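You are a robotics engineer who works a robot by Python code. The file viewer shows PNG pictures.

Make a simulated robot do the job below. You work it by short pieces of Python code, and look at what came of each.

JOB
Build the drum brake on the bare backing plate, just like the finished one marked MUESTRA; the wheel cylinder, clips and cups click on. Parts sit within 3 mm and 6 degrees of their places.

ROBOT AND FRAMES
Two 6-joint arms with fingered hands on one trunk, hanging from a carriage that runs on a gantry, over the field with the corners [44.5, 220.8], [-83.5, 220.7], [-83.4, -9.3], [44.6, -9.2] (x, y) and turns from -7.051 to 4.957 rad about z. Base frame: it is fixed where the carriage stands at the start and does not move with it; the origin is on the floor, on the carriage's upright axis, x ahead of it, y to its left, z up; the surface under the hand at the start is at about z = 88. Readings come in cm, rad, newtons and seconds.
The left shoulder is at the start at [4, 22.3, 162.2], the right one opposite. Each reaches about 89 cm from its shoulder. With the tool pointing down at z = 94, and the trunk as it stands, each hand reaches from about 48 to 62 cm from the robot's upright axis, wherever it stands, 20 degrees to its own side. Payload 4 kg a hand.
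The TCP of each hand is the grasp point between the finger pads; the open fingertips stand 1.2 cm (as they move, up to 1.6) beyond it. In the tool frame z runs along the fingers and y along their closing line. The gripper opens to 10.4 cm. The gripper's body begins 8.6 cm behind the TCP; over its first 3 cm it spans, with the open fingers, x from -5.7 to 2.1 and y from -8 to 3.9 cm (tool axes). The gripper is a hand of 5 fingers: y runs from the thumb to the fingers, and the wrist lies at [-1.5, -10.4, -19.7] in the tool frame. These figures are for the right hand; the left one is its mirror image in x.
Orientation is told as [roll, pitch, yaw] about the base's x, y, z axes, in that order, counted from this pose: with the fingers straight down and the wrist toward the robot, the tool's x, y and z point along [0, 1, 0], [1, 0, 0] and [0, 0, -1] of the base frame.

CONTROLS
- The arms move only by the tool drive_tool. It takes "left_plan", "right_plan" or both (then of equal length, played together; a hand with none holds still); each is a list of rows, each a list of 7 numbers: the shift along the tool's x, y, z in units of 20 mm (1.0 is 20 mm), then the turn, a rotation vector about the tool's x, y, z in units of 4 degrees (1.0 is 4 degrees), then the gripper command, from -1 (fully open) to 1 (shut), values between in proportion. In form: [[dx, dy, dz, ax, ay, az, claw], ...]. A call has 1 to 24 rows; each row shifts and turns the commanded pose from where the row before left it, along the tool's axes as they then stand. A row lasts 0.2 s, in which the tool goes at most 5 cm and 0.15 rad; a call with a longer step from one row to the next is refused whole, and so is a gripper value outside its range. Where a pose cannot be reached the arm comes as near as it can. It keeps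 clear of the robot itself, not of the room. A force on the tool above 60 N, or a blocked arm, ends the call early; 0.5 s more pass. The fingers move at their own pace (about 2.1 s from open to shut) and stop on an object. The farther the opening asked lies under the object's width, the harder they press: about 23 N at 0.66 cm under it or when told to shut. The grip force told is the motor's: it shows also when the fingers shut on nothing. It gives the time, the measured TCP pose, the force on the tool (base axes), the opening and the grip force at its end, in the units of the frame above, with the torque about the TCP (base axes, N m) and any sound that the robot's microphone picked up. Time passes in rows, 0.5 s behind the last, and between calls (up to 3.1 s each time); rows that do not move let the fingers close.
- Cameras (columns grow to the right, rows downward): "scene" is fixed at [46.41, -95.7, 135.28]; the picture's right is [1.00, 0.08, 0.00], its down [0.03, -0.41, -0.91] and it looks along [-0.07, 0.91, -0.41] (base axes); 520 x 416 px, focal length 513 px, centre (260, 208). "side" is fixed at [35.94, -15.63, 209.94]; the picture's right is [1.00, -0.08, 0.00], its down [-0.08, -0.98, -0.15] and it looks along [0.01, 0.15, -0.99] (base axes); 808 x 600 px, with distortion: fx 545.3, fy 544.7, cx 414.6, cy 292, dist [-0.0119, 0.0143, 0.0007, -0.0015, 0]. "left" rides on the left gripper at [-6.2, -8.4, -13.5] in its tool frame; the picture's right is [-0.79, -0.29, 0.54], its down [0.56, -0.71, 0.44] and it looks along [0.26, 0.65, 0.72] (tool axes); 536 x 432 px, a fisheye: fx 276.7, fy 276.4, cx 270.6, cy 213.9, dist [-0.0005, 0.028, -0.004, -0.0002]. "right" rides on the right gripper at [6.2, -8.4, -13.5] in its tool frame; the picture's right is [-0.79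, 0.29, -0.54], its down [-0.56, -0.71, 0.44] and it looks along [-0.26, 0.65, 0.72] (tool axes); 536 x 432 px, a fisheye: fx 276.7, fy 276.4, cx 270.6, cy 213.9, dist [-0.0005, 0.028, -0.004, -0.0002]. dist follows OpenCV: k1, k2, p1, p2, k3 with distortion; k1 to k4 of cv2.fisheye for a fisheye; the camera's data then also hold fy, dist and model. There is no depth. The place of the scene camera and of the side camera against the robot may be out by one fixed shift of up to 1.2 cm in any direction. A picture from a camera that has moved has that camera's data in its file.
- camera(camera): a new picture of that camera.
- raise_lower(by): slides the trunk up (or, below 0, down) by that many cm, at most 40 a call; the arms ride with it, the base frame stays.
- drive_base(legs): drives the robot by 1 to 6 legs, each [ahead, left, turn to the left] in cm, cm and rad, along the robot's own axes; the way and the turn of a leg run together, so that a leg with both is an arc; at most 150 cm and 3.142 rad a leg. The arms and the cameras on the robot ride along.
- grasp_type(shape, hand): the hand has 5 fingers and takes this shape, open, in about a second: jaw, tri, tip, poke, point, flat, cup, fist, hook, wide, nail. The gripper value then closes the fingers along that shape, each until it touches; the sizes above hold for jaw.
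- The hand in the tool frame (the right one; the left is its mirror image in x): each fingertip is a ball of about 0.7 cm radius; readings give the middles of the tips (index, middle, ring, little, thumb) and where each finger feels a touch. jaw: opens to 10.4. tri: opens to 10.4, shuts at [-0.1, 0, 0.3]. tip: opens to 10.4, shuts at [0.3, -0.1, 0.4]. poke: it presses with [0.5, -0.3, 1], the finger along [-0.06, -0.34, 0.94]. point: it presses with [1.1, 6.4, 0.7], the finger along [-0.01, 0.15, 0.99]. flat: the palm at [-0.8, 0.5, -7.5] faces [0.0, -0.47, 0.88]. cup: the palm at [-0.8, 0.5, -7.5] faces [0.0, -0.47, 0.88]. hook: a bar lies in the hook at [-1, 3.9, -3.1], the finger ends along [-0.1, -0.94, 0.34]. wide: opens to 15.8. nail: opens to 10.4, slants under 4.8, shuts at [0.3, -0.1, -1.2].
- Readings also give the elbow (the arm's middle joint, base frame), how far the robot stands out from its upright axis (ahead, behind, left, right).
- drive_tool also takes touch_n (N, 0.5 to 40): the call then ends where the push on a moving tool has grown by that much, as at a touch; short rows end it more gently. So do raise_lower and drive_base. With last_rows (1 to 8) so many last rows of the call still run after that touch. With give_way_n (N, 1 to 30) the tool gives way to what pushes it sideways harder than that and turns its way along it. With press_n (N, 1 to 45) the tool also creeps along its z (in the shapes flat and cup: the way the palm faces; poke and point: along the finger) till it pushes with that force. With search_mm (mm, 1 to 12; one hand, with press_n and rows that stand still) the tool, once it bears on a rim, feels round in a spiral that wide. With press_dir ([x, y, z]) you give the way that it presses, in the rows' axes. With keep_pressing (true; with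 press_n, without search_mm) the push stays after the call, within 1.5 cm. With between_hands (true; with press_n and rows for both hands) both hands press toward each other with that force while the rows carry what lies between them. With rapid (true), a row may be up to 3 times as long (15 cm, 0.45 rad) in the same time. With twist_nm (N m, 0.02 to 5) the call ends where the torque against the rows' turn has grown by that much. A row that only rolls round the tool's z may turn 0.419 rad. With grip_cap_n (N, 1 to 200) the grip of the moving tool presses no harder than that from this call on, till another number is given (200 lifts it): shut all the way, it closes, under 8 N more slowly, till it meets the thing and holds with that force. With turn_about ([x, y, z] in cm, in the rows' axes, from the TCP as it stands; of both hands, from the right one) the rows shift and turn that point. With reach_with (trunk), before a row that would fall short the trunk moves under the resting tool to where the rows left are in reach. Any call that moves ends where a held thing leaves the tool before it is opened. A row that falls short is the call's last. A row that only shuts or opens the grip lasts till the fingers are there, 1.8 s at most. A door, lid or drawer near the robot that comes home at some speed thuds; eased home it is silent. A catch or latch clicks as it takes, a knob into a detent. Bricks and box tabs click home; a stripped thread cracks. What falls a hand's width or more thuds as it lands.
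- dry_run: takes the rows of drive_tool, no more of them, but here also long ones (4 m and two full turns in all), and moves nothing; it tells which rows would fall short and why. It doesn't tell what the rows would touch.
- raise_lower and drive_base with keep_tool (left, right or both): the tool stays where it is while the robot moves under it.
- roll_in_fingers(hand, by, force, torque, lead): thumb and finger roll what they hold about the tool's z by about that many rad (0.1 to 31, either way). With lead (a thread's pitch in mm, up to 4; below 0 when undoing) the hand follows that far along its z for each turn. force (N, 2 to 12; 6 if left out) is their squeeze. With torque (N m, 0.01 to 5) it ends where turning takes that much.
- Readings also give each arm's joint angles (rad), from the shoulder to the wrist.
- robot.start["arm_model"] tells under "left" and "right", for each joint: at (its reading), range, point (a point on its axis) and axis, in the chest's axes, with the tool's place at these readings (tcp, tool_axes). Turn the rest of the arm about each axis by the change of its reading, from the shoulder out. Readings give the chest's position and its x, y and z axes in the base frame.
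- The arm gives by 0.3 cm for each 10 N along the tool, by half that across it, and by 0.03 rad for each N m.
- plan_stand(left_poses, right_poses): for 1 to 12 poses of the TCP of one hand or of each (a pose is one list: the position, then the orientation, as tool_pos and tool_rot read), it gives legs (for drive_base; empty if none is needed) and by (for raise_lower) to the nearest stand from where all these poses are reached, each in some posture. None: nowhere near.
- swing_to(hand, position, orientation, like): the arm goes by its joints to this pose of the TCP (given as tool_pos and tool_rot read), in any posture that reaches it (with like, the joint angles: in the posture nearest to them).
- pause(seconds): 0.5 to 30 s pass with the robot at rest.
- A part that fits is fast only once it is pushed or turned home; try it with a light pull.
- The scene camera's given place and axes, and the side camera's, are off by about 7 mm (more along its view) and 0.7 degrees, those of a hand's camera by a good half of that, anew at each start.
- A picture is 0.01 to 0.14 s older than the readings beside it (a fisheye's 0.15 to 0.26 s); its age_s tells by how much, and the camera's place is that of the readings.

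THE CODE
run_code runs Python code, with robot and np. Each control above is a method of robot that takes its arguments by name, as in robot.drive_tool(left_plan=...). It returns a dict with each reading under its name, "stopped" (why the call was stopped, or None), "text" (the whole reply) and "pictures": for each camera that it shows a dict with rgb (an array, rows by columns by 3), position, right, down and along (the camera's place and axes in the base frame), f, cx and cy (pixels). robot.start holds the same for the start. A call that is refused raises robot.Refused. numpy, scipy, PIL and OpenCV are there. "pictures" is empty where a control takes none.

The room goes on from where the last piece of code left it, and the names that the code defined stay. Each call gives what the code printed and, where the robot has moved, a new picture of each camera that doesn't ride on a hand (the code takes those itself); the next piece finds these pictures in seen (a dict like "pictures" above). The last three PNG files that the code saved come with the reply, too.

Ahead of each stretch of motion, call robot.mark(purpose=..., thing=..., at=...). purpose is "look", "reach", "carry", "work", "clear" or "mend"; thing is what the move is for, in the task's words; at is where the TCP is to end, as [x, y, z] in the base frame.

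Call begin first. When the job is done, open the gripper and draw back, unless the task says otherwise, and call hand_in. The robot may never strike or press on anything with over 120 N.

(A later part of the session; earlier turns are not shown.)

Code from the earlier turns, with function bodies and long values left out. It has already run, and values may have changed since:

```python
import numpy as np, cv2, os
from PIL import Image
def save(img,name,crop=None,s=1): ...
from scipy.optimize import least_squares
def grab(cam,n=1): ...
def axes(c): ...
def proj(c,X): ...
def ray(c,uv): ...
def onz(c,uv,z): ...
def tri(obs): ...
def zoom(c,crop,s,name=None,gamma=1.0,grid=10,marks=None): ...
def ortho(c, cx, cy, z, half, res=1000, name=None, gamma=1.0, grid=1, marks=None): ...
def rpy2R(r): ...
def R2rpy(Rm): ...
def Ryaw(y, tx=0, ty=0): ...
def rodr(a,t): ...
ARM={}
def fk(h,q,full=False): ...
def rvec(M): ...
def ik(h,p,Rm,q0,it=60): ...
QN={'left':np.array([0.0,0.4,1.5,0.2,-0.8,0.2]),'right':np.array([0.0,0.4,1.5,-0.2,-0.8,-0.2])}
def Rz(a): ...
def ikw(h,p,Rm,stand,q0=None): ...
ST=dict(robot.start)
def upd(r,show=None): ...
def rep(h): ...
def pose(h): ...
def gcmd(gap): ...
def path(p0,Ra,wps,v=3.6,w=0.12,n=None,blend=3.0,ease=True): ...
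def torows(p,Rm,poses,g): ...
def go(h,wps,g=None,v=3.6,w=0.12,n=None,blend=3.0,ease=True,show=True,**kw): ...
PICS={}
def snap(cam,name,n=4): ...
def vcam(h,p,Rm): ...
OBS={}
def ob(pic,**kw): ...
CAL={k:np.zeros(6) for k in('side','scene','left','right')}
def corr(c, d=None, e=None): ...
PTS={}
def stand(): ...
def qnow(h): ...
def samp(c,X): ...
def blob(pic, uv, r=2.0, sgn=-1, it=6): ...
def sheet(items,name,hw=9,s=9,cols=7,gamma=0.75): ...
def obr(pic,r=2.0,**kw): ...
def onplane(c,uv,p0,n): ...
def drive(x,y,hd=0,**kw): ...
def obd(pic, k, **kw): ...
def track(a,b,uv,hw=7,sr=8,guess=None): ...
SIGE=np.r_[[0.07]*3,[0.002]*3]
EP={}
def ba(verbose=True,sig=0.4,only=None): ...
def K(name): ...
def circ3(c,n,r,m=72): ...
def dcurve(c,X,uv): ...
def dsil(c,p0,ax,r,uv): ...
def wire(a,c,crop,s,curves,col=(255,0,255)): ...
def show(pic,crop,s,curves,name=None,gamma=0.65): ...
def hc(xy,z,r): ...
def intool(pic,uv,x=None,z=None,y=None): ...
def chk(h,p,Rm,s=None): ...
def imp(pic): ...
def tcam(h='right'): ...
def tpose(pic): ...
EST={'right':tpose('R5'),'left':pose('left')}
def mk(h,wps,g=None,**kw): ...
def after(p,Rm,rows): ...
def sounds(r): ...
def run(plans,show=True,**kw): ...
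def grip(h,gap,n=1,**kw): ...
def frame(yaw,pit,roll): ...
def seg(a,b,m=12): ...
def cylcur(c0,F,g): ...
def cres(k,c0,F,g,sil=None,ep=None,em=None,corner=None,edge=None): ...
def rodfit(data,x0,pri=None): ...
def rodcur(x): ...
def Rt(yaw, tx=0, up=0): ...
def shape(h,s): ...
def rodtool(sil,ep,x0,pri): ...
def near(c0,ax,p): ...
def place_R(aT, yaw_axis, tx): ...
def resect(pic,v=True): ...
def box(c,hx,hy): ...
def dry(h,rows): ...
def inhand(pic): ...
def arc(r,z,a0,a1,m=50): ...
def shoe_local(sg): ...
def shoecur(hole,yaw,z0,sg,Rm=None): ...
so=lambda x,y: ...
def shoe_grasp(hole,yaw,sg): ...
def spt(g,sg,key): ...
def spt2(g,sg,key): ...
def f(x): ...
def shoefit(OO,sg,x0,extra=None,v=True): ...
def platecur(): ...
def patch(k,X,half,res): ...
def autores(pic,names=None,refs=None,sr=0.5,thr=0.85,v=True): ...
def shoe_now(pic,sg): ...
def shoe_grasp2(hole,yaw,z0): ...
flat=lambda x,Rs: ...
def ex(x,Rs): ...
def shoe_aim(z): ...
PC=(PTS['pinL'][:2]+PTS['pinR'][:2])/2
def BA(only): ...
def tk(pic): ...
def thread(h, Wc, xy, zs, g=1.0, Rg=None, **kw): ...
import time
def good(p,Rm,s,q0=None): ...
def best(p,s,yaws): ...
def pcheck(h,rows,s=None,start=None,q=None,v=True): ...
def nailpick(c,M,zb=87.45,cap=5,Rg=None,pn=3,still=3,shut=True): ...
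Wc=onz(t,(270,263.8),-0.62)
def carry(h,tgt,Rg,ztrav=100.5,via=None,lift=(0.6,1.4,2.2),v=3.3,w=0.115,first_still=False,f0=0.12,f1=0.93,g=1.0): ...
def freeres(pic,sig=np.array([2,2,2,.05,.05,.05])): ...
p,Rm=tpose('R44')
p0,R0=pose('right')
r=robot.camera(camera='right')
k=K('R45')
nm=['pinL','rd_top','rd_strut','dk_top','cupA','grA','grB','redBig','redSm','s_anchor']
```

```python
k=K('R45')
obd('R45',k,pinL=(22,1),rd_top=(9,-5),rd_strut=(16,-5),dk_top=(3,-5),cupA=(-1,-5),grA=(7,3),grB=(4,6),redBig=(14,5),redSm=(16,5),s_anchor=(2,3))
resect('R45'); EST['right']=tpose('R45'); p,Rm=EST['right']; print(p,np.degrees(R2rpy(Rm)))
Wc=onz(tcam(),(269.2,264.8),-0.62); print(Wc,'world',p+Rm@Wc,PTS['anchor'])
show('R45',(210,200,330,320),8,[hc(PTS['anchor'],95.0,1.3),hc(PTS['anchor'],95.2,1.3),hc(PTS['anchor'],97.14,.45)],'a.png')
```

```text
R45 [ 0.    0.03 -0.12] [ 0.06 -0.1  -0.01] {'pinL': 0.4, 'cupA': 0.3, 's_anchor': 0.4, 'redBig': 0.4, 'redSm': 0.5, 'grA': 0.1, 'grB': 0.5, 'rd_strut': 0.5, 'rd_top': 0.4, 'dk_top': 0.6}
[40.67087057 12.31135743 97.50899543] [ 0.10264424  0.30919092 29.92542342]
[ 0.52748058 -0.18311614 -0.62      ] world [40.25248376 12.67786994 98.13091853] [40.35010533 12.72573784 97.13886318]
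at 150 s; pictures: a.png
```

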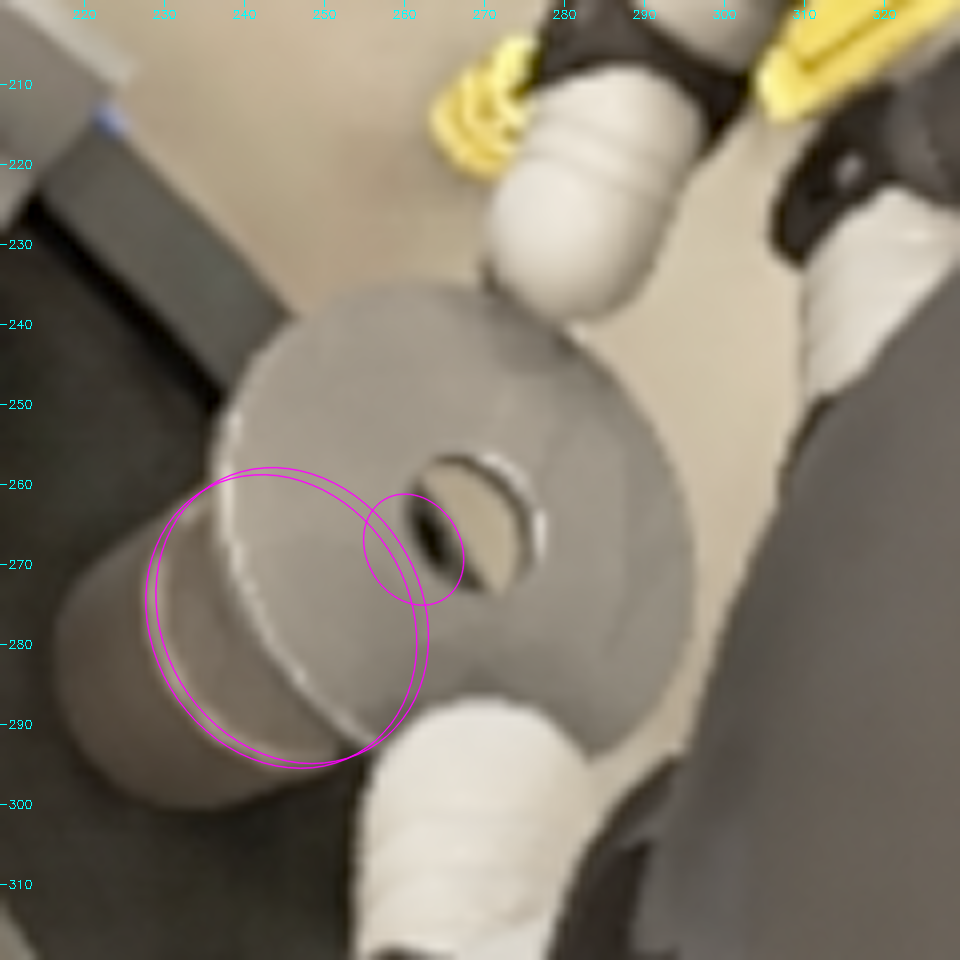

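```python
zs=[97.85,97.6,97.42,97.25,97.08,96.9,96.6,96.25,95.95,95.85]
robot.mark(purpose='carry',thing='big anchor washer',at=(np.r_[PTS['anchor'][:2],95.85]-EST['right'][1]@Wc).round(2).tolist())
r=thread('right',Wc,PTS['anchor'],zs,touch_n=2.5)
snap('right','R46'); print(autores('R46')[0])
zoom(PICS['R46'],(210,200,330,340),7,'a.png',gamma=0.8,grid=10)
```

```text
> right_touch: [[0.43, 1.83, -0.5], -, -, -, [0.06, -2.09, -0.54]]
  > right joints allow a turn about the tool's z of: [0.524, -2.618]
right t 152.6 pos [40.65, 12.44, 95.06] rpy [ 0.2  0.2 30. ] F [0.2, -0.1, 0.2] gap 3.23 grip 4.3 q [-0.15 -0.03  0.    1.67  0.34 -0.98 -0.65]
   read - aim [-0.12  0.08 -0.17  0.13 -0.08  0.04] T [0.05, 0.01, 0.0]
R46 [-0.01  0.01 -0.14] [ 0.12 -0.13 -0.04] {'redBig': 0.5, 'redSm': 0.4, 'grB': 0.6, 'rd_strut': 0.4, 'rd_top': 0.1, 'dk_top': 0.3}
[40.72488053 12.42793491 95.24464578]
at 153 s; pictures: scene, side, a.png
```

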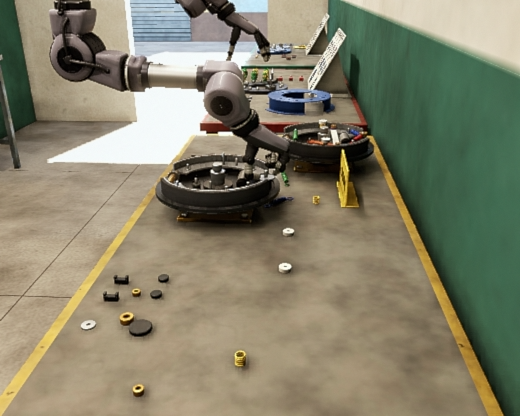

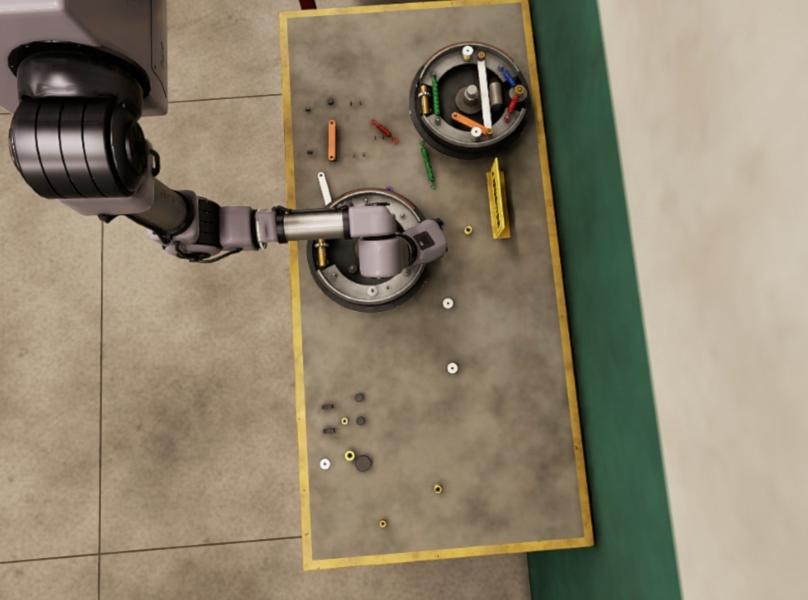

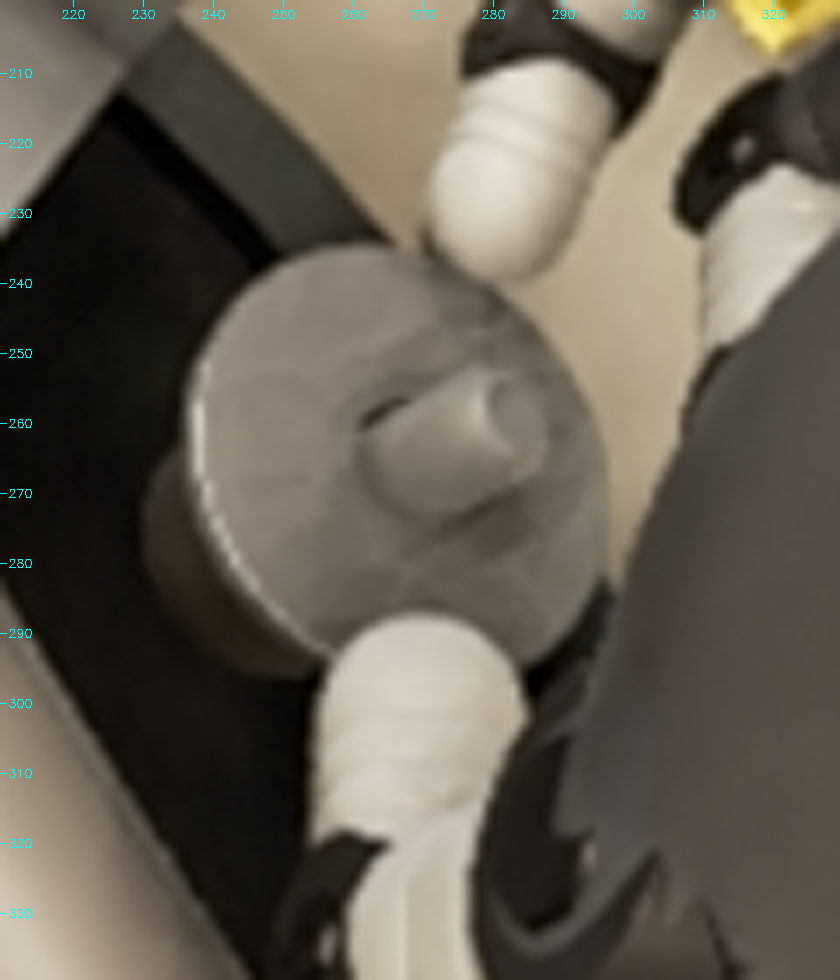

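```python
for n in OBS: OBS[n].pop('R44',None)
print(OBS['blueBig'].keys())
cand=[]
for nme,pc in PICS.items():
    if pc['name'] in('right','left'):
        k=K(nme); X=np.array([44.5,17.4,88.6]); uv=proj(k,X)[0]; d=X-k['position']
        if 5<uv[0]<530 and 5<uv[1]<425 and d@k['along']>0:
            x,y=uv.astype(int); c=pc['rgb'][y-3:y+4,x-3:x+4].reshape(-1,3).astype(int); bl=(c[:,2]-c[:,0]).max()
            if bl>25: cand.append((nme,round(np.linalg.norm(d),1),(d/np.linalg.norm(d)).round(2),bl))
for c in cand: print(c)
ims=[ortho(K(c[0]),44,17,88.3,6,400,gamma=0.7) for c in cand[:8]]+[ortho(K('S37'),44,17,88.3,6,400,gamma=0.7)]
while len(ims)%3: ims.append(np.zeros_like(ims[0]))
Image.fromarray(np.vstack([np.hstack(ims[i:i+3]) for i in range(0,len(ims),3)])).save('a.png')
zoom(PICS['C38'],(255,180,325,215),14,'b.png',gamma=0.6)
```

```text
dict_keys(['S0', 'C0', 'L0', 'R18', 'R22'])
('L0', np.float64(44.0), array([ 0.36, -0.25, -0.9 ]), np.int64(40))
('R19', np.float64(48.1), array([-0.14,  0.94, -0.31]), np.int64(30))
('R20', np.float64(53.0), array([-0.1 ,  0.85, -0.52]), np.int64(40))
('R22', np.float64(48.2), array([-0.11,  0.94, -0.32]), np.int64(49))
at 153 s; pictures: a.png, b.png
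```

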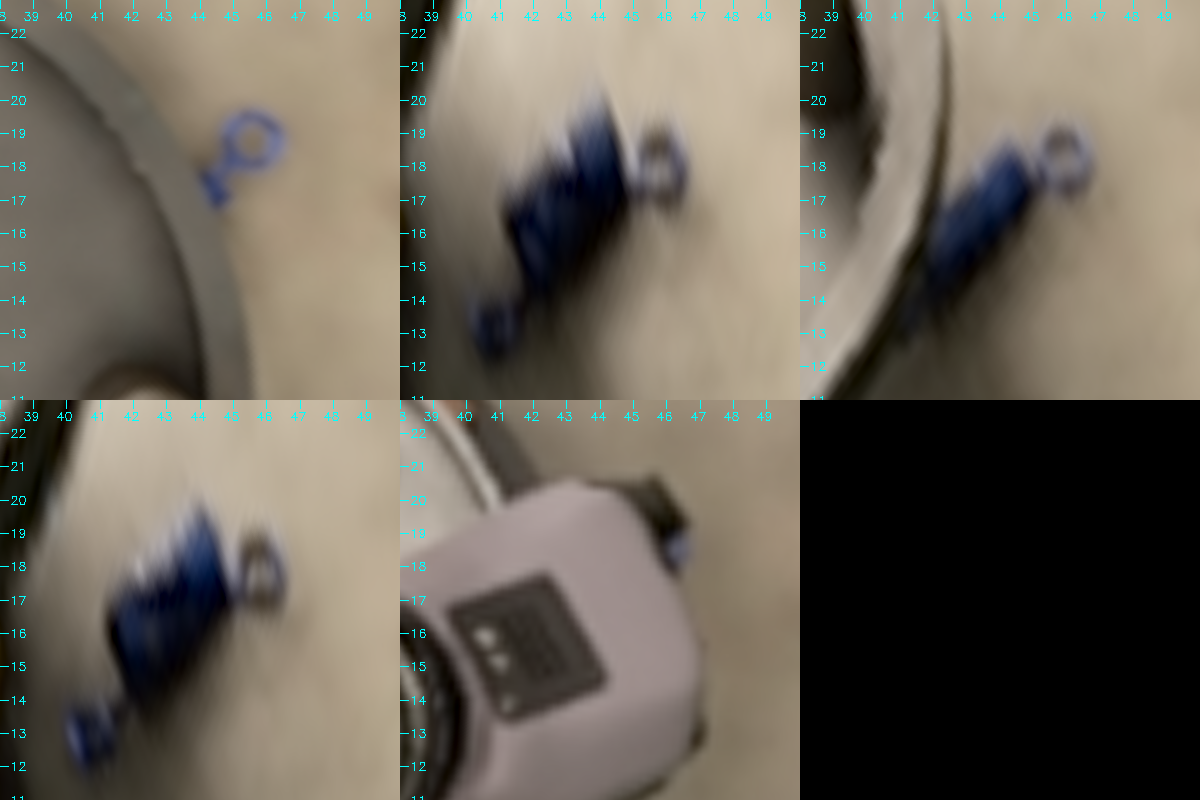

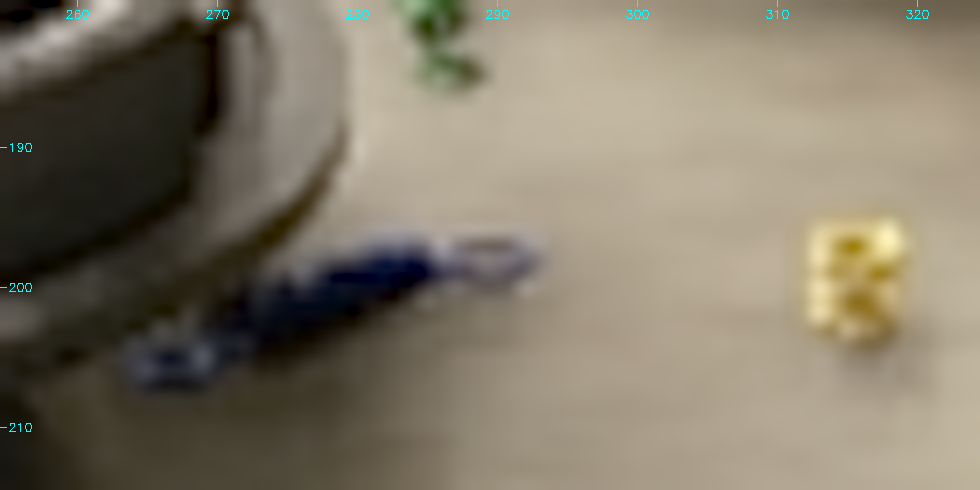

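```python
def Rlean(yaw,d,ang):
    dv=np.array([np.cos(np.radians(d)),np.sin(np.radians(d)),0]); return rodr(np.cross([0,0,1.],dv),np.radians(ang))@Ryaw(yaw)
print(ARM['left']['rng'].round(2).tolist(),qnow('left').round(2),QN, CAL)
def goodh(h,p,Rm,s,q0=None):
    q,ok,mg=ikw(h,p,Rm,s,q0)
    if not ok: return -1
    return min(mg,q[1]+0.25,abs(q[4])-0.15,q[2]-0.35)
TL={'blueP':([44.2,17.1,89],Rlean(-31,45.6,20)),'blueQ':([39.3,14.7,96.3],Rlean(-138,-61.5,20)),
'redP':([34.2,42.2,89],Ryaw(-123)),'redQ':([38.7,9.6,96.5],Ryaw(-15)),
'grP':([43.9,33.1,89],Ryaw(22)),'grQ':([21.65,12.55,96.3],Ryaw(13)),
'levP':([21.6,40.4,89.3],Ryaw(13)),'levQ':([29.2,5.8,96],Ryaw(70)),
'strP':([19.8,26.1,87.5],Ryaw(20)),'strQ':([32.76,15.5,95.3],Ryaw(11)),
'purP':([34.4,27.6,88],Ryaw(-7)),'purQ':([32.7,21.8,96],Ryaw(-30)),'yelP':([52.2,16.5,89],Ryaw(-40)),'pinL':([29.5,22.4,96],Ryaw(10))}
for n,(p,Rm) in TL.items(): print(n,np.round(ikw('left',p,Rm,(-3,-5,156.26,-20))[0],2),round(goodh('left',p,Rm,(-3,-5,156.26,-20)),2))
```

```text
[[-1.15, 2.97], [-0.4, 2.57], [0.03, 2.51], [-2.86, 2.86], [-2.01, 2.01], [-3.0, 3.0]] [-0.96  1.18  2.28 -0.09 -0.68  1.25] {'left': array([ 0. ,  0.4,  1.5,  0.2, -0.8,  0.2]), 'right': array([ 0. ,  0.4,  1.5, -0.2, -0.8, -0.2])} {'side': array([ 0.34673606, -0.69084616, -0.22499401, -0.00632784,  0.00713493,
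       -0.00394281]), 'scene': array([ 0.94800702, -0.09497929,  0.96197952,  0.01190669,  0.00482666,
        0.00875877]), 'left': array([ 0.41688037, -0.06557004, -0.18219462,  0.0036427 ,  0.00709027,
       -0.00282709]), 'right': array([-0.13863243, -0.01768388, -0.05036096, -0.00490749,  0.0016158 ,
        0.00459481])}
blueP [-0.09  0.43  1.27  1.09 -0.83 -0.56] 0.68
blueQ [ 0.23  0.18  1.21  0.53 -2.   -1.96] 0.01
redP [ 0.09  0.7   0.64  1.27 -1.53 -2.61] -1
redQ [-0.4   0.    1.82 -0.07 -0.78  0.12] 0.25
grP [-0.31  0.41  1.24 -0.25 -0.51  1.14] 0.36
grQ [-0.83 -0.25  1.86 -0.81 -0.52  0.95] -0.0
levP [-0.9   0.66  1.23 -1.82 -0.2   2.97] 0.03
levQ [-0.36 -0.4   1.55 -1.13 -1.28  1.82] -1
strP [-0.81  0.19  1.41 -1.17 -0.38  1.93] 0.23
strQ [-0.57 -0.01  1.79 -0.51 -0.71  0.83] 0.24
purP [-0.55  0.36  1.45  0.02 -0.29  0.49] 0.14
purQ [-0.7   0.46  1.89  0.4  -0.52 -0.04] 0.37
yelP [ 0.06  0.33  1.16  0.81 -0.71 -0.76] 0.56
pinL [-0.74  0.19  1.84 -0.44 -0.62  0.99] 0.41
at 153 s; pictures: none, as the robot has not moved
```

```python
import itertools
stands=[(x,y,156.26,hd) for x in(-12,-4,4,12) for y in(-8,0,8,16) for hd in(-50,-35,-20,0,20)]
t0=time.time()
TAB=np.array([[goodh('left',p,Rm,s) for n,(p,Rm) in TL.items()] for s in stands]); names=list(TL)
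print(time.time()-t0)
pairs={'blue':('blueP','blueQ'),'red':('redP','redQ'),'gr':('grP','grQ'),'lev':('levP','levQ'),'str':('strP','strQ'),'pur':('purP','purQ'),'yel':('yelP','pinL')}
PM=np.array([[min(TAB[i,names.index(a)],TAB[i,names.index(b)]) for a,b in pairs.values()] for i in range(len(stands))])
for j,n in enumerate(pairs):
    o=np.argsort(-PM[:,j])[:4]; print(n,[(stands[i][0],stands[i][1],stands[i][3],round(PM[i,j],2)) for i in o])
o=np.argsort(-np.clip(PM,-0.1,0.25).sum(1))[:10]
print(list(pairs))
for i in o: print(stands[i],PM[i].round(2))
```

```text
14.89470100402832
blue [(-12, -8, -50, np.float64(0.42)), (-12, 8, -50, np.float64(0.27)), (-12, 16, -35, np.float64(0.25)), (-12, 0, -50, np.float64(0.24))]
red [(-12, 8, -50, np.float64(0.35)), (-4, 0, -35, np.float64(0.32)), (-12, 16, -50, np.float64(0.31)), (-4, 8, -50, np.float64(0.29))]
gr [(-12, -8, -20, np.float64(0.2)), (-12, 0, -50, np.float64(0.2)), (-12, -8, -35, np.float64(0.19)), (-4, -8, -35, np.float64(0.15))]
lev [(-12, 8, -50, np.float64(0.07)), (-12, 0, -35, np.float64(0.01)), (-12, 16, -50, np.float64(-0.02)), (-12, 8, -35, np.float64(-0.1))]
str [(-12, 0, -35, np.float64(0.39)), (-12, -8, -35, np.float64(0.29)), (-12, 8, -50, np.float64(0.28)), (-12, -8, -20, np.float64(0.26))]
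pur [(-12, -8, 0, np.float64(0.43)), (-4, -8, 0, np.float64(0.42)), (-12, 16, -50, np.float64(0.35)), (4, -8, 0, np.float64(0.35))]
yel [(-12, 0, -35, np.float64(0.42)), (-4, -8, -20, np.float64(0.39)), (-12, 8, -35, np.float64(0.31)), (4, -8, 0, np.float64(0.31))]
['blue', 'red', 'gr', 'lev', 'str', 'pur', 'yel']
(-12, 8, 156.26, -50) [0.27 0.35 0.01 0.07 0.28 0.2  0.25]
(-12, 16, 156.26, -50) [ 0.23  0.31 -0.13 -0.02  0.14  0.35  0.27]
(-12, 8, 156.26, -35) [ 0.16  0.25 -0.11 -0.1   0.19  0.26  0.31]
(-4, 8, 156.26, -50) [ 0.19  0.29 -1.   -0.11  0.16  0.17  0.21]
(-4, 0, 156.26, -35) [ 0.12  0.32 -0.04 -0.14  0.25  0.04  0.27]
(-12, 0, 156.26, -35) [ 0.14 -1.    0.1   0.01  0.39  0.1   0.42]
(-12, 0, 156.26, -50) [ 0.24 -1.    0.2  -1.    0.23  0.07  0.17]
(-12, -8, 156.26, -35) [ 0.16 -1.    0.19 -1.    0.29 -1.    0.28]
(-4, 0, 156.26, -20) [ 0.03  0.11 -0.15 -1.    0.1   0.22  0.28]
(-12, 16, 156.26, -35) [ 0.25  0.08 -1.   -1.    0.02  0.33  0.1 ]
at 153 s; pictures: none, as the robot has not moved
```

```python
TL.update({'levP2':([21.6,40.4,89.3],Ryaw(-167)),'levQ2':([29.2,5.8,96],Ryaw(-110))})
sel=['blueP','blueQ','redP','redQ','strP','strQ','purP','purQ','grP','grQ','levP','levQ','levP2','levQ2']
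res=[]
for s in itertools.product((-22,-17,-12,-7),(-4,0,4,8,12),(150,156.26),(-55,-45,-35,-25)):
    g=np.array([goodh('left',*TL[n],s) for n in sel[:8]])
    if g.min()>0.1: res.append((g.min(),s,np.r_[g,[goodh('left',*TL[n],s) for n in sel[8:]]]))
res.sort(key=lambda r:-r[0]); print(sel)
for r in res[:14]: print(r[1],r[2].round(2).tolist())
TR={'grP':([43.9,33.1,89],Ryaw(-4)),'grQ':([21.65,12.55,96.3],Ryaw(-13)),'levP':([21.6,40.4,89.3],Ryaw(-13)),'levQ':([29.2,5.8,96],Ryaw(44))}
res=[]
for s in itertools.product((-20,-12,-4),(30,38,46,54,62),(156.26,),(0,15,30,45)):
    g=np.array([goodh('right',*TR[n],s) for n in TR]); res.append((g.min(),s,g))
res.sort(key=lambda r:-r[0]); print(list(TR))
for r in res[:8]: print(r[1],r[2].round(2).tolist())
```

```text
['blueP', 'blueQ', 'redP', 'redQ', 'strP', 'strQ', 'purP', 'purQ', 'grP', 'grQ', 'levP', 'levQ', 'levP2', 'levQ2']
(-12, 12, 156.26, -55) [0.21, 0.33, 0.54, 0.47, 0.22, 0.34, 0.28, 0.28, 0.55, -0.03, 0.12, 0.08, 0.31, 0.65]
(-7, 8, 156.26, -45) [0.32, 0.21, 0.6, 0.3, 0.2, 0.2, 0.21, 0.28, 0.54, -0.13, 0.11, -0.1, 0.36, 0.5]
(-12, 8, 156.26, -45) [0.37, 0.2, 0.4, 0.41, 0.27, 0.31, 0.21, 0.31, 0.52, -0.02, 0.17, 0.01, 0.47, 0.6]
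(-12, 12, 156.26, -45) [0.41, 0.19, 0.61, 0.31, 0.2, 0.22, 0.29, 0.41, 0.59, -0.1, 0.21, -0.04, 0.51, 0.49]
(-22, 12, 150, -55) [0.33, 0.17, 0.33, 0.74, 0.36, 0.64, 0.39, 0.21, 0.6, 0.23, 0.02, 0.09, 0.29, 0.69]
(-17, 12, 150, -55) [0.25, 0.24, 0.45, 0.63, 0.3, 0.51, 0.34, 0.16, 0.47, 0.06, -1.0, 0.09, 0.15, 0.55]
(-12, 8, 156.26, -35) [0.55, 0.16, 0.39, 0.25, 0.24, 0.19, 0.26, 0.47, 0.53, -0.11, 0.27, -0.1, 0.46, 0.4]
(-12, 8, 156.26, -55) [0.16, 0.38, 0.24, 0.56, 0.28, 0.42, 0.21, 0.18, 0.48, 0.05, 0.08, 0.13, 0.28, 0.62]
(-22, 12, 150, -45) [0.56, 0.15, 0.38, 0.52, 0.37, 0.44, 0.47, 0.55, 0.7, 0.08, 0.19, 0.12, 0.6, 0.65]
(-7, 8, 150, -45) [0.35, 0.14, 0.3, 0.31, 0.16, 0.17, 0.29, 0.17, 0.43, -1.0, -1.0, -1.0, 0.12, 0.38]
(-7, 4, 156.26, -45) [0.27, 0.25, 0.47, 0.4, 0.26, 0.3, 0.14, 0.16, 0.46, -0.04, 0.08, -0.04, 0.33, 0.57]
(-7, 12, 156.26, -55) [0.16, 0.38, 0.4, 0.35, 0.13, 0.21, 0.29, 0.22, 0.46, -1.0, 0.08, -0.03, 0.23, 0.56]
(-12, 12, 150, -55) [0.2, 0.32, 0.25, 0.53, 0.19, 0.35, 0.27, 0.12, 0.37, -0.13, -1.0, 0.05, 0.06, 0.44]
(-7, 12, 156.26, -45) [0.37, 0.18, 0.58, 0.21, 0.12, 0.11, 0.27, 0.38, 0.61, -1.0, 0.15, -0.14, 0.4, 0.39]
['grP', 'grQ', 'levP', 'levQ']
(-20, 54, 156.26, 30) [0.33, 0.22, 0.24, 0.47]
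(-20, 54, 156.26, 15) [0.15, 0.42, 0.09, 0.66]
(-4, 62, 156.26, 15) [0.38, 0.09, 0.18, 0.5]
(-12, 62, 156.26, 15) [0.36, 0.08, 0.21, 0.48]
(-20, 46, 156.26, 30) [0.38, 0.34, 0.08, 0.23]
(-12, 62, 156.26, 0) [0.27, 0.4, 0.06, 0.31]
(-12, 54, 156.26, 30) [0.4, 0.05, 0.15, 0.34]
(-4, 62, 156.26, 0) [0.27, 0.23, 0.05, 0.72]
at 153 s; pictures: none, as the robot has not moved
```

```python
EST['right']=tpose('R46'); p,Rm=EST['right']
robot.mark(purpose='clear',thing='big anchor washer',at=(p+[0,0,9.5]).round(2).tolist())
poses=[(p,Rm)]+[(p+[0,0,z],Rm) for z in(0.5,1.7,4,6.8,8.8,9.5)]
run({'right':torows(p,Rm,poses,gcmd(4.5))})
snap('right','R47')
zoom(PICS['R47'],(120,220,300,380),5,'a.png',gamma=0.8,grid=20)
s2=(-16,9,156.26,-47)
print([ (n,round(goodh('left',*TL[n],s2),2)) for n in sel])
p,Rm=pose('left'); c=np.array(stand()[:3]); pl=Rz(np.radians(-47))@(p-c)+[-16,9,156.26]; print(pl)
```

```text
> right joints allow a turn about the tool's z of: [0.349, -1.396]
right t 155.2 pos [40.63, 12.48, 104.67] rpy [ 0.2  0.2 30. ] F [-0.6, 0.3, 0.0] gap 4.37 grip 0.1 q [-0.17 -0.05  0.    1.99  0.28 -1.26 -0.55]
   read - aim [-0.09  0.05 -0.07  0.02 -0.09 -0.  ] T [-0.02, 0.02, 0.02]
[('blueP', np.float64(0.39)), ('blueQ', np.float64(0.23)), ('redP', -1), ('redQ', np.float64(0.49)), ('strP', np.float64(0.32)), ('strQ', np.float64(0.39)), ('purP', np.float64(0.22)), ('purQ', np.float64(0.32)), ('grP', np.float64(0.5)), ('grQ', np.float64(0.07)), ('levP', np.float64(0.21)), ('levQ', np.float64(0.1)), ('levP2', np.float64(0.46)), ('levQ2', np.float64(0.67))]
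[ 32.9554202   12.46961571 113.64      ]
at 155 s; pictures: scene, side, a.png
```

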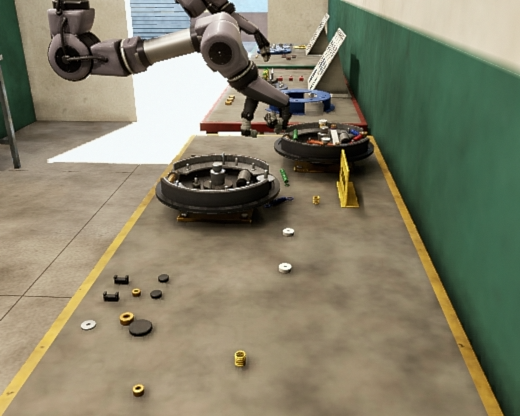

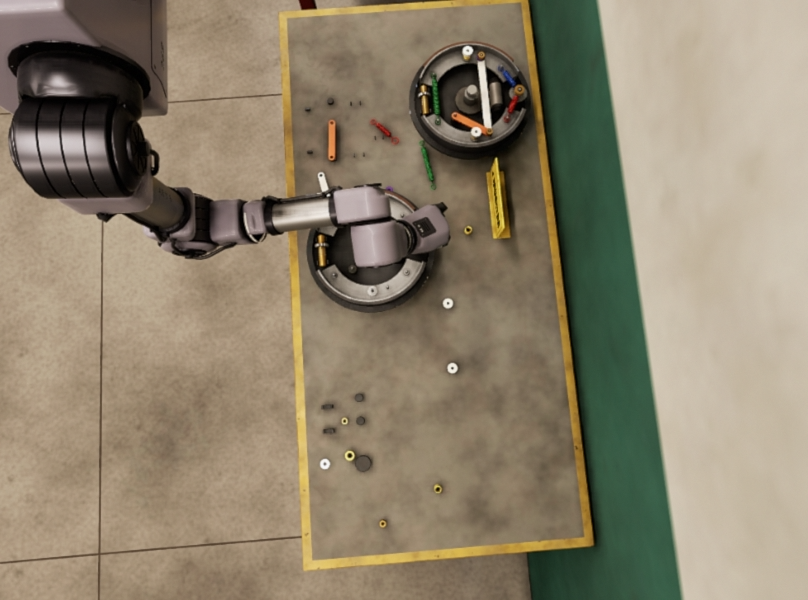

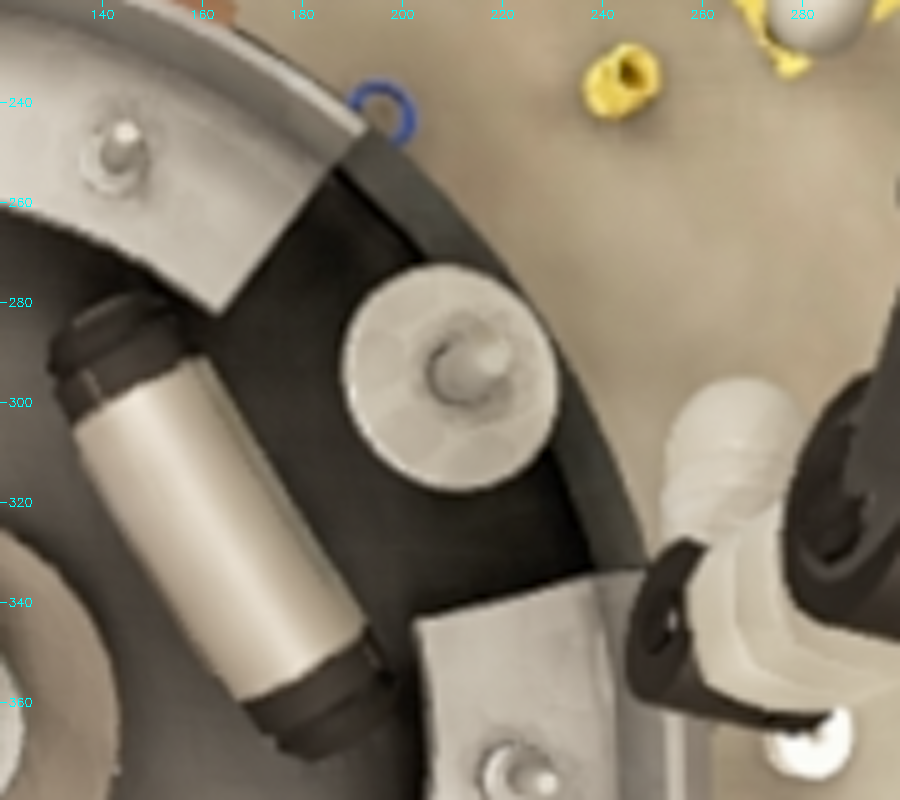

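```python
for s2 in[(-14,11,156.26,-47),(-15,11,156.26,-50),(-14,10,156.26,-48),(-13,10,156.26,-50)]:
    print(s2,[round(float(goodh('left',*TL[n],s2)),2) for n in sel])
robot.mark(purpose='reach',thing='white strut',at=[34,13,113.6])
drive(-14,10.5,-48)
rep('left'); rep('right')
EST['left']=pose('left'); EST['right']=pose('right')
shape('left','nail')
print(ST['left_fingertips'])
snap('left','L10'); snap('side','S38'); snap('scene','C39')
Image.fromarray(PICS['L10']['rgb']).resize((1072,864),Image.BICUBIC).save('a.png')
```

```text
(-14, 11, 156.26, -47) [0.38, 0.22, 0.42, 0.41, 0.25, 0.31, 0.27, 0.37, 0.56, -0.02, 0.2, 0.03, 0.51, 0.59]
(-15, 11, 156.26, -50) [0.34, 0.24, 0.31, 0.47, 0.28, 0.37, 0.26, 0.33, 0.54, 0.03, 0.18, 0.09, 0.47, 0.67]
(-14, 10, 156.26, -48) [0.35, 0.23, 0.35, 0.44, 0.28, 0.34, 0.24, 0.33, 0.53, 0.01, 0.18, 0.06, 0.48, 0.64]
(-13, 10, 156.26, -50) [0.3, 0.25, 0.41, 0.46, 0.26, 0.35, 0.24, 0.3, 0.54, -0.0, 0.15, 0.06, 0.41, 0.66]
stand [-13.86  10.81 156.32 -48.04]
left t 157.9 pos [35.05, 13.52, 113.78] rpy [  0.1  -1.5 -48.3] F [-0.3, 1.0, -0.5] gap 10.37 grip 0.0 q [-0.96  1.18  0.    2.28 -0.09 -0.68  1.25]
right t 157.9 pos [-2.17, -33.0, 104.72] rpy [  0.1   0.1 -18.2] F [0.3, 0.2, -0.1] gap 4.37 grip 0.1 q [-0.17 -0.05  0.    1.99  0.28 -1.26 -0.55]
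[[-1.04, 5.72, 0.31], [1.02, -0.43, -4.25], [2.59, -0.72, -5.04], [4.21, -1.14, -5.52], [-0.06, -5.86, 0.19]]
at 159 s; pictures: scene, side, a.png
```

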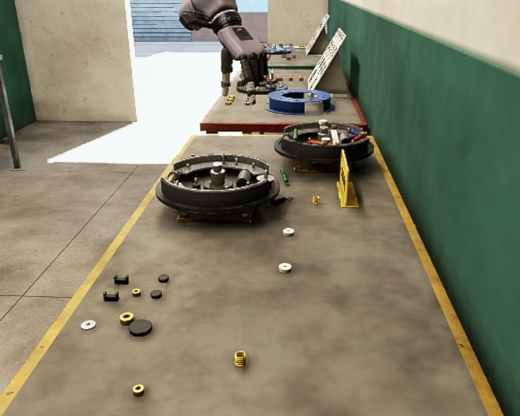

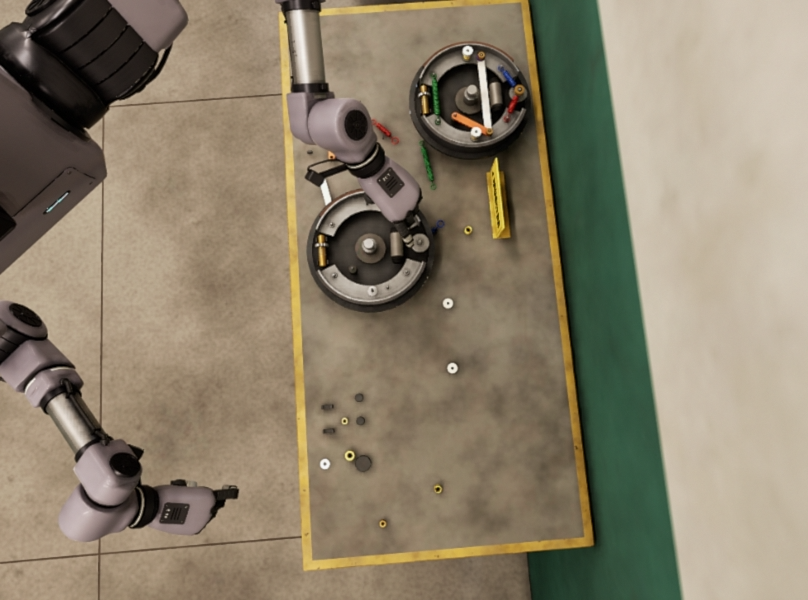

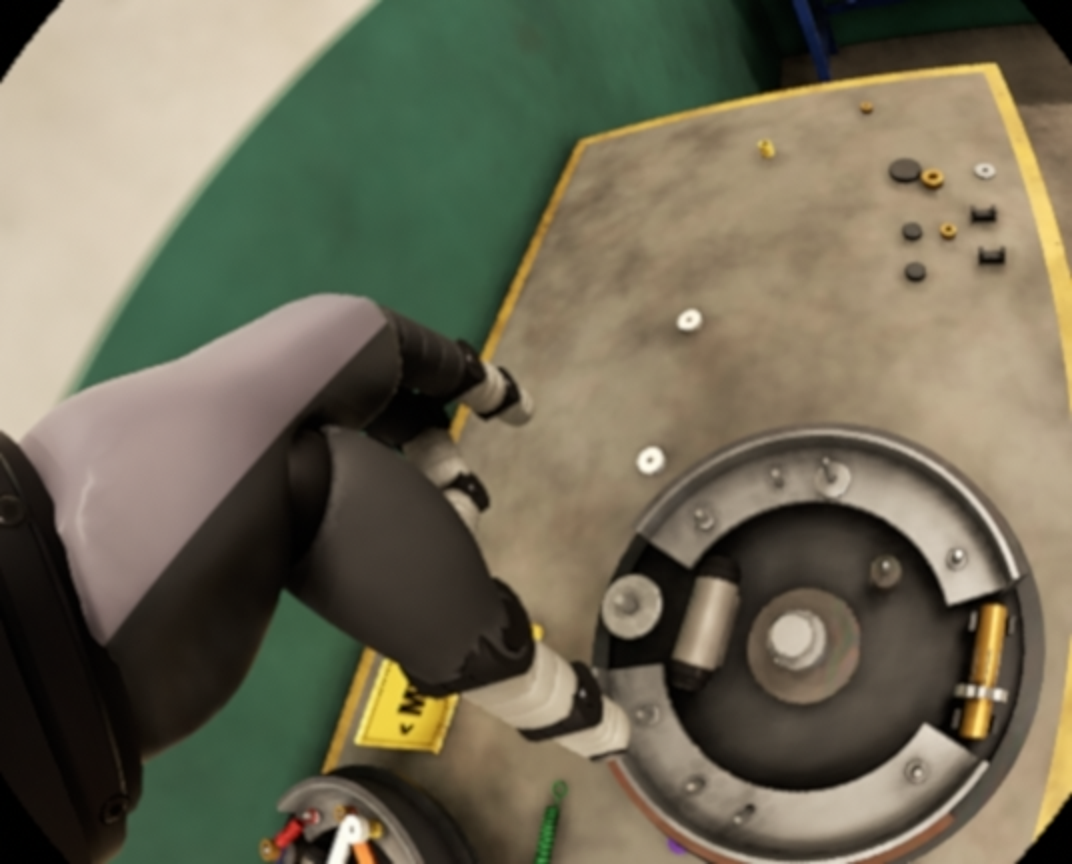

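```python
k=K('L10')
nm=['spindle','anchor','pinL','pinR','post','rd_top','rd_strut','rd_low','dk_top','dk_strut','dk_low','cupA','cupB','clipA','clipB','clipC','washB','yelB','grA','s_cupR','lugoR']
sheet([('L10',n,proj(k,PTS[n])[0]) for n in nm],'a.png',hw=10,cols=7)
print(OBS['strA'].keys())
cand=[]
for nme,pc in PICS.items():
    if pc['name'] in('right','left'):
        kk=K(nme); X=np.array([19.3,29,88.35]); uv=proj(kk,X)[0]; d=X-kk['position']
        if 5<uv[0]<530 and 5<uv[1]<425 and d@kk['along']>0:
            x,y=uv.astype(int); bl=pc['rgb'][y,x].min()
            cand.append((nme,round(np.linalg.norm(d),1),(d/np.linalg.norm(d)).round(2),int(bl)))
for c in cand: print(c)
```

```text
dict_keys(['S0', 'L0', 'R4', 'R17', 'R27', 'R28'])
('L0', np.float64(41.1), array([-0.23,  0.02, -0.97]), 237)
('R4', np.float64(48.4), array([-0.2 ,  0.74, -0.64]), 153)
('R5', np.float64(39.0), array([-0.25,  0.85, -0.47]), 131)
('R12', np.float64(43.7), array([ 0.07,  0.94, -0.35]), 8)
('R13', np.float64(42.3), array([ 0.08,  0.95, -0.31]), 40)
('R15', np.float64(22.7), array([ 0.39,  0.32, -0.86]), 241)
('R16', np.float64(21.8), array([ 0.4 ,  0.33, -0.85]), 236)
('R17', np.float64(31.5), array([ 0.31,  0.39, -0.87]), 238)
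('R20', np.float64(70.1), array([-0.44,  0.81, -0.39]), 157)
('R25', np.float64(31.4), array([-0.12,  0.45, -0.89]), 41)
('R26', np.float64(28.5), array([-0.14,  0.49, -0.86]), 75)
('R27', np.float64(25.3), array([-0.17,  0.56, -0.81]), 248)
('R28', np.float64(31.2), array([-0.13,  0.46, -0.88]), 248)
('R32', np.float64(44.4), array([-0.09,  0.78, -0.62]), 31)
('R33', np.float64(43.0), array([-0.08,  0.82, -0.56]), 91)
('R34', np.float64(40.8), array([-0.09,  0.87, -0.49]), 192)
('R35', np.float64(44.1), array([-0.08,  0.79, -0.61]), 29)
('R36', np.float64(36.3), array([-0.45,  0.76, -0.46]), 249)
at 159 s; pictures: a.png
```

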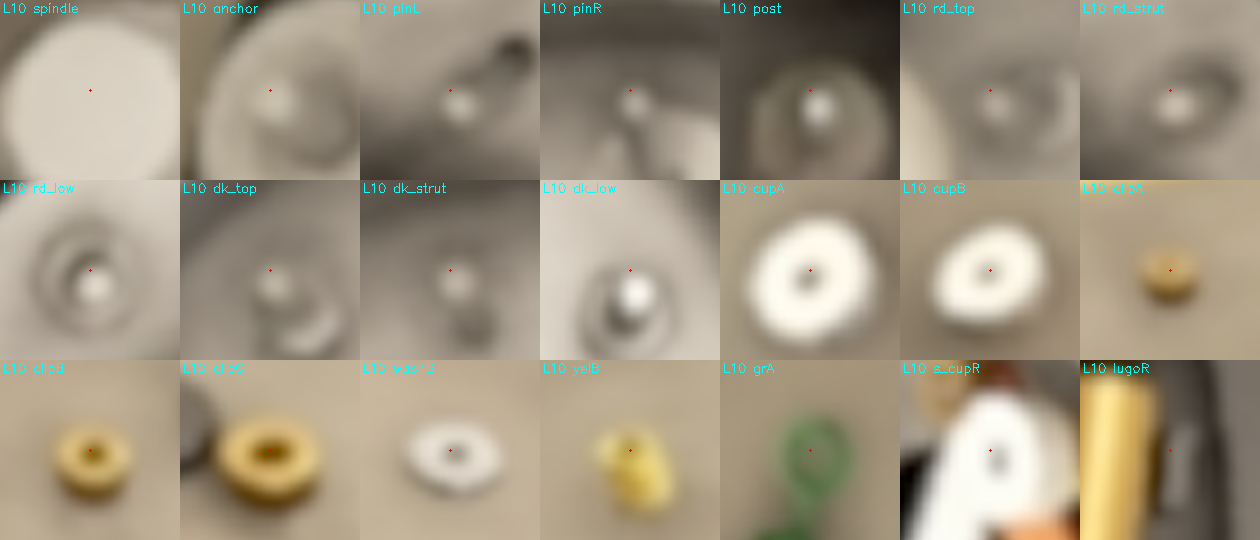

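```python
k=K('L10')
obd('L10',k,spindle=(4,18),anchor=(2,12),pinL=(9,15),pinR=(5,13),post=(8,17),rd_top=(6,14),rd_strut=(5,15),rd_low=(6,17),dk_top=(2,14),dk_strut=(6,13),dk_low=(6,22),cupA=(-1,8),cupB=(-1,4),clipA=(-1,-1),clipB=(3,3),clipC=(1,1),washB=(6,4),grA=(7,7),s_cupR=(8,9))
resect('L10')
ims=[ortho(K(n),20,30,88.36,10,600,gamma=0.8) for n in('L0','R15','R27','R17')]
Image.fromarray(np.vstack([np.hstack(ims[:2]),np.hstack(ims[2:])])).save('a.png')
ims=[ortho(K(n),56,46,95.6,13,700,gamma=0.8) for n in('L2','S38')]
Image.fromarray(np.hstack(ims)).save('b.png')
print([(n,K(n)['position'].round(1)) for n in PICS if n[0]=='L'])
```

```text
L10 [-0.02 -0.21  0.08] [-0.04 -0.01  0.11] {'spindle': 0.2, 'anchor': 0.3, 'pinL': 0.4, 'pinR': 0.1, 'post': 0.4, 'cupA': 0.4, 'clipA': 0.4, 's_cupR': 0.4, 'grA': 0.4, 'cupB': 0.4, 'washB': 0.3, 'clipB': 0.1, 'clipC': 0.3, 'rd_low': 0.3, 'rd_strut': 0.1, 'dk_low': 0.9, 'dk_strut': 0.2, 'rd_top': 0.1, 'dk_top': 0.2}
[('L0', array([ 28.8,  28.2, 128.3])), ('L1', array([ 38.5,  45.6, 115.2])), ('L2', array([ 27.5,  45.5, 115.2])), ('L10', array([ 24.2,  15.6, 126.8]))]
at 159 s; pictures: a.png, b.png
```

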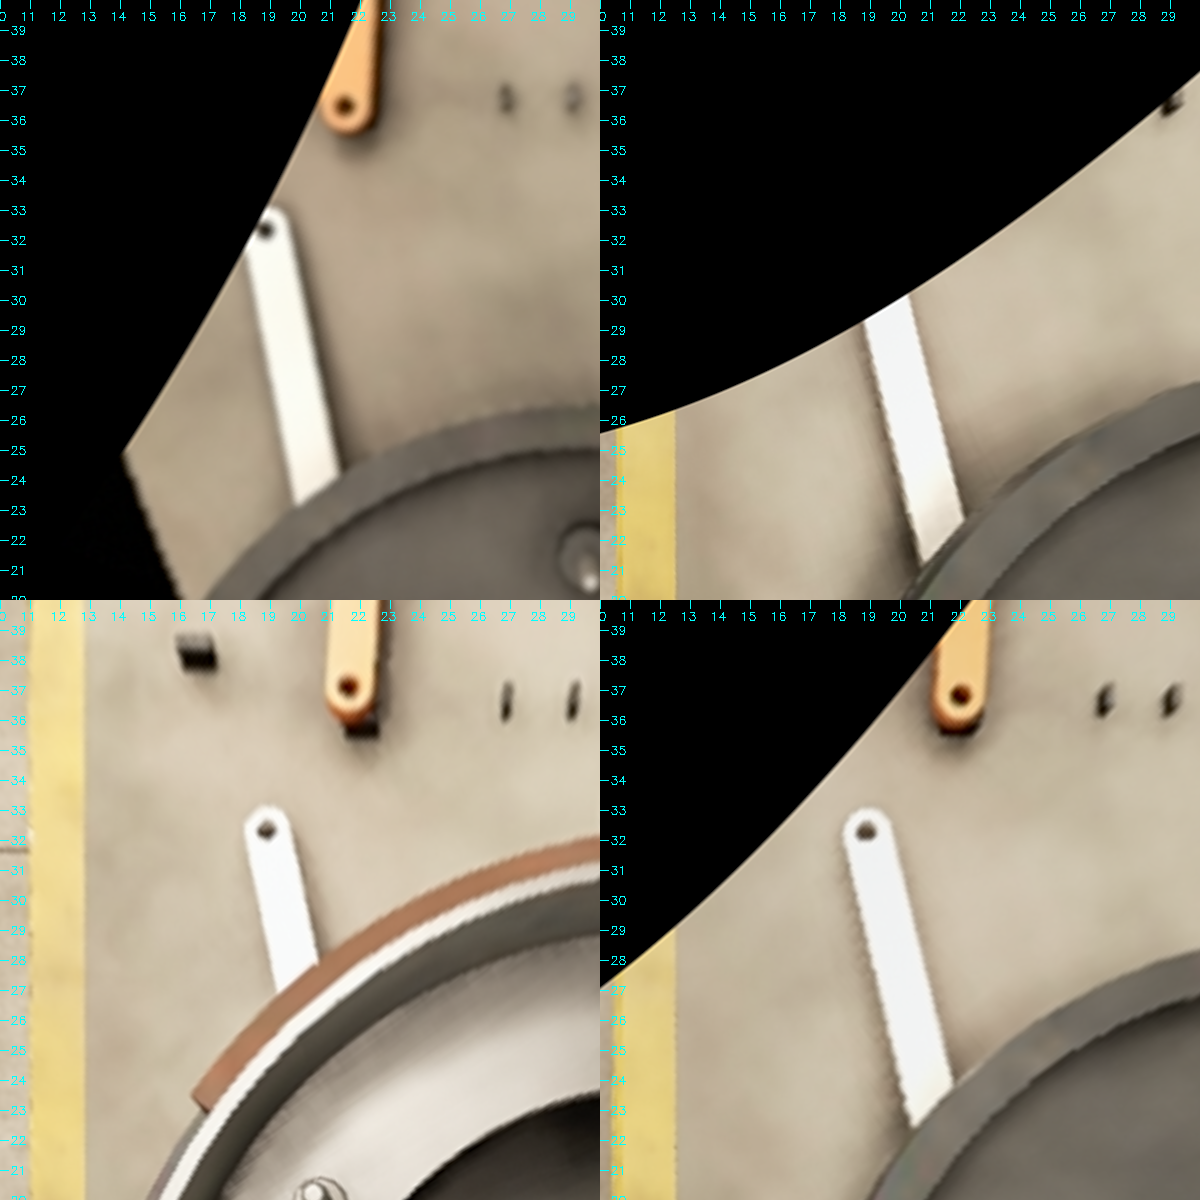

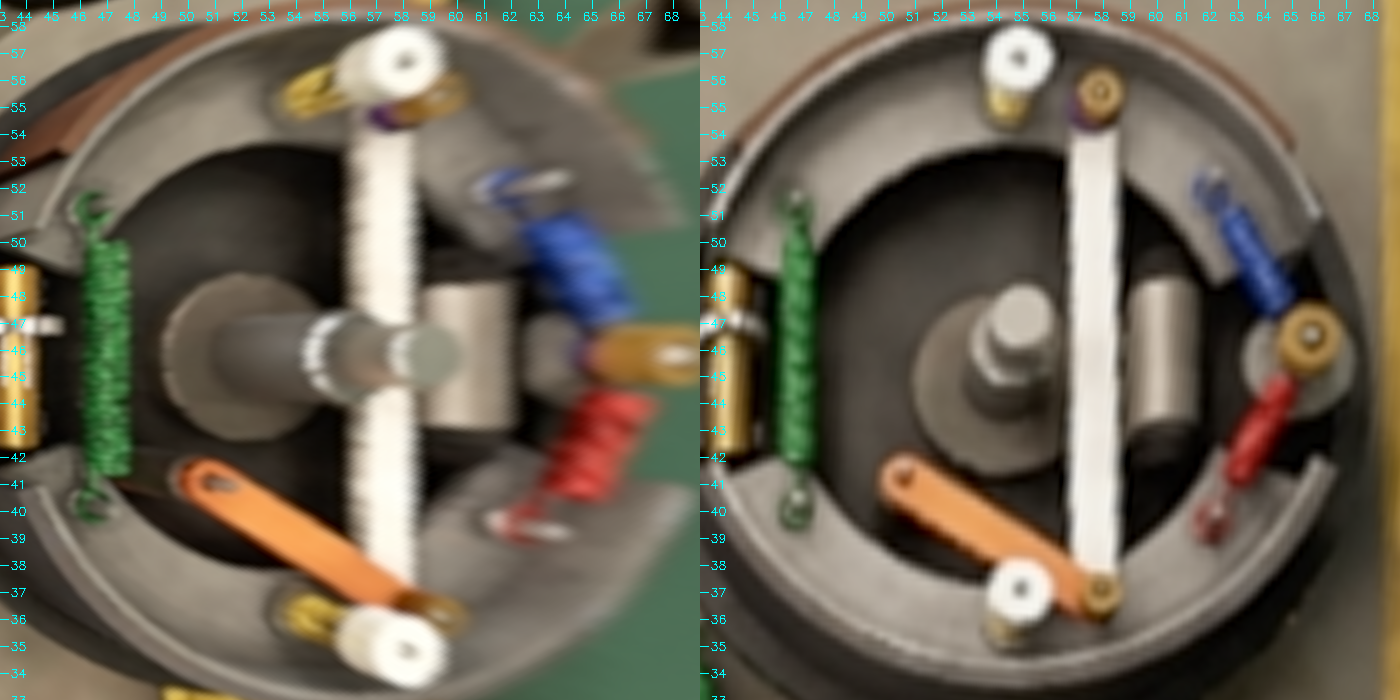

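```python
sA=np.array([18.86,32.3,88.36]); ud=np.array([0.235,-0.972,0]); sB=sA+18.35*ud
def strutcur(a,b,hw=0.76):
    u=(b-a)/np.linalg.norm(b-a); n=np.cross([0,0,1.],u); n/=np.linalg.norm(n); w=np.cross(u,n); t=np.linspace(0,np.pi,12)[:,None]
    L=np.linspace(0,1,12)[:,None]
    o=np.vstack([a+hw*(np.cos(t)*n-np.sin(t)*u),a-hw*n+L*(b-a),b+hw*(-np.cos(t)*n+np.sin(t)*u),b+hw*n+L*(a-b)])
    return [o,circ3(a,w,0.32),circ3(b,w,0.32)]
cur=strutcur(sA,sB)
snap('scene','C39',10)
a=show('C39',(145,170,285,235),8,cur,None,gamma=0.5)
Image.fromarray(a).save('a.png')
ims=[]
for n in('R12','R13','R5','R34'):
    uv=proj(K(n),[24,12,88.5])[0].astype(int); x0=int(np.clip(uv[0]-60,0,536-140)); y0=int(np.clip(uv[1]-50,0,432-100))
    ims.append(show(n,(x0,y0,x0+140,y0+100),5,cur,None,gamma=0.45))
Image.fromarray(np.vstack([np.hstack(ims[:2]),np.hstack(ims[2:])])).save('b.png')
```

```text
at 159 s; pictures: a.png, b.png
```

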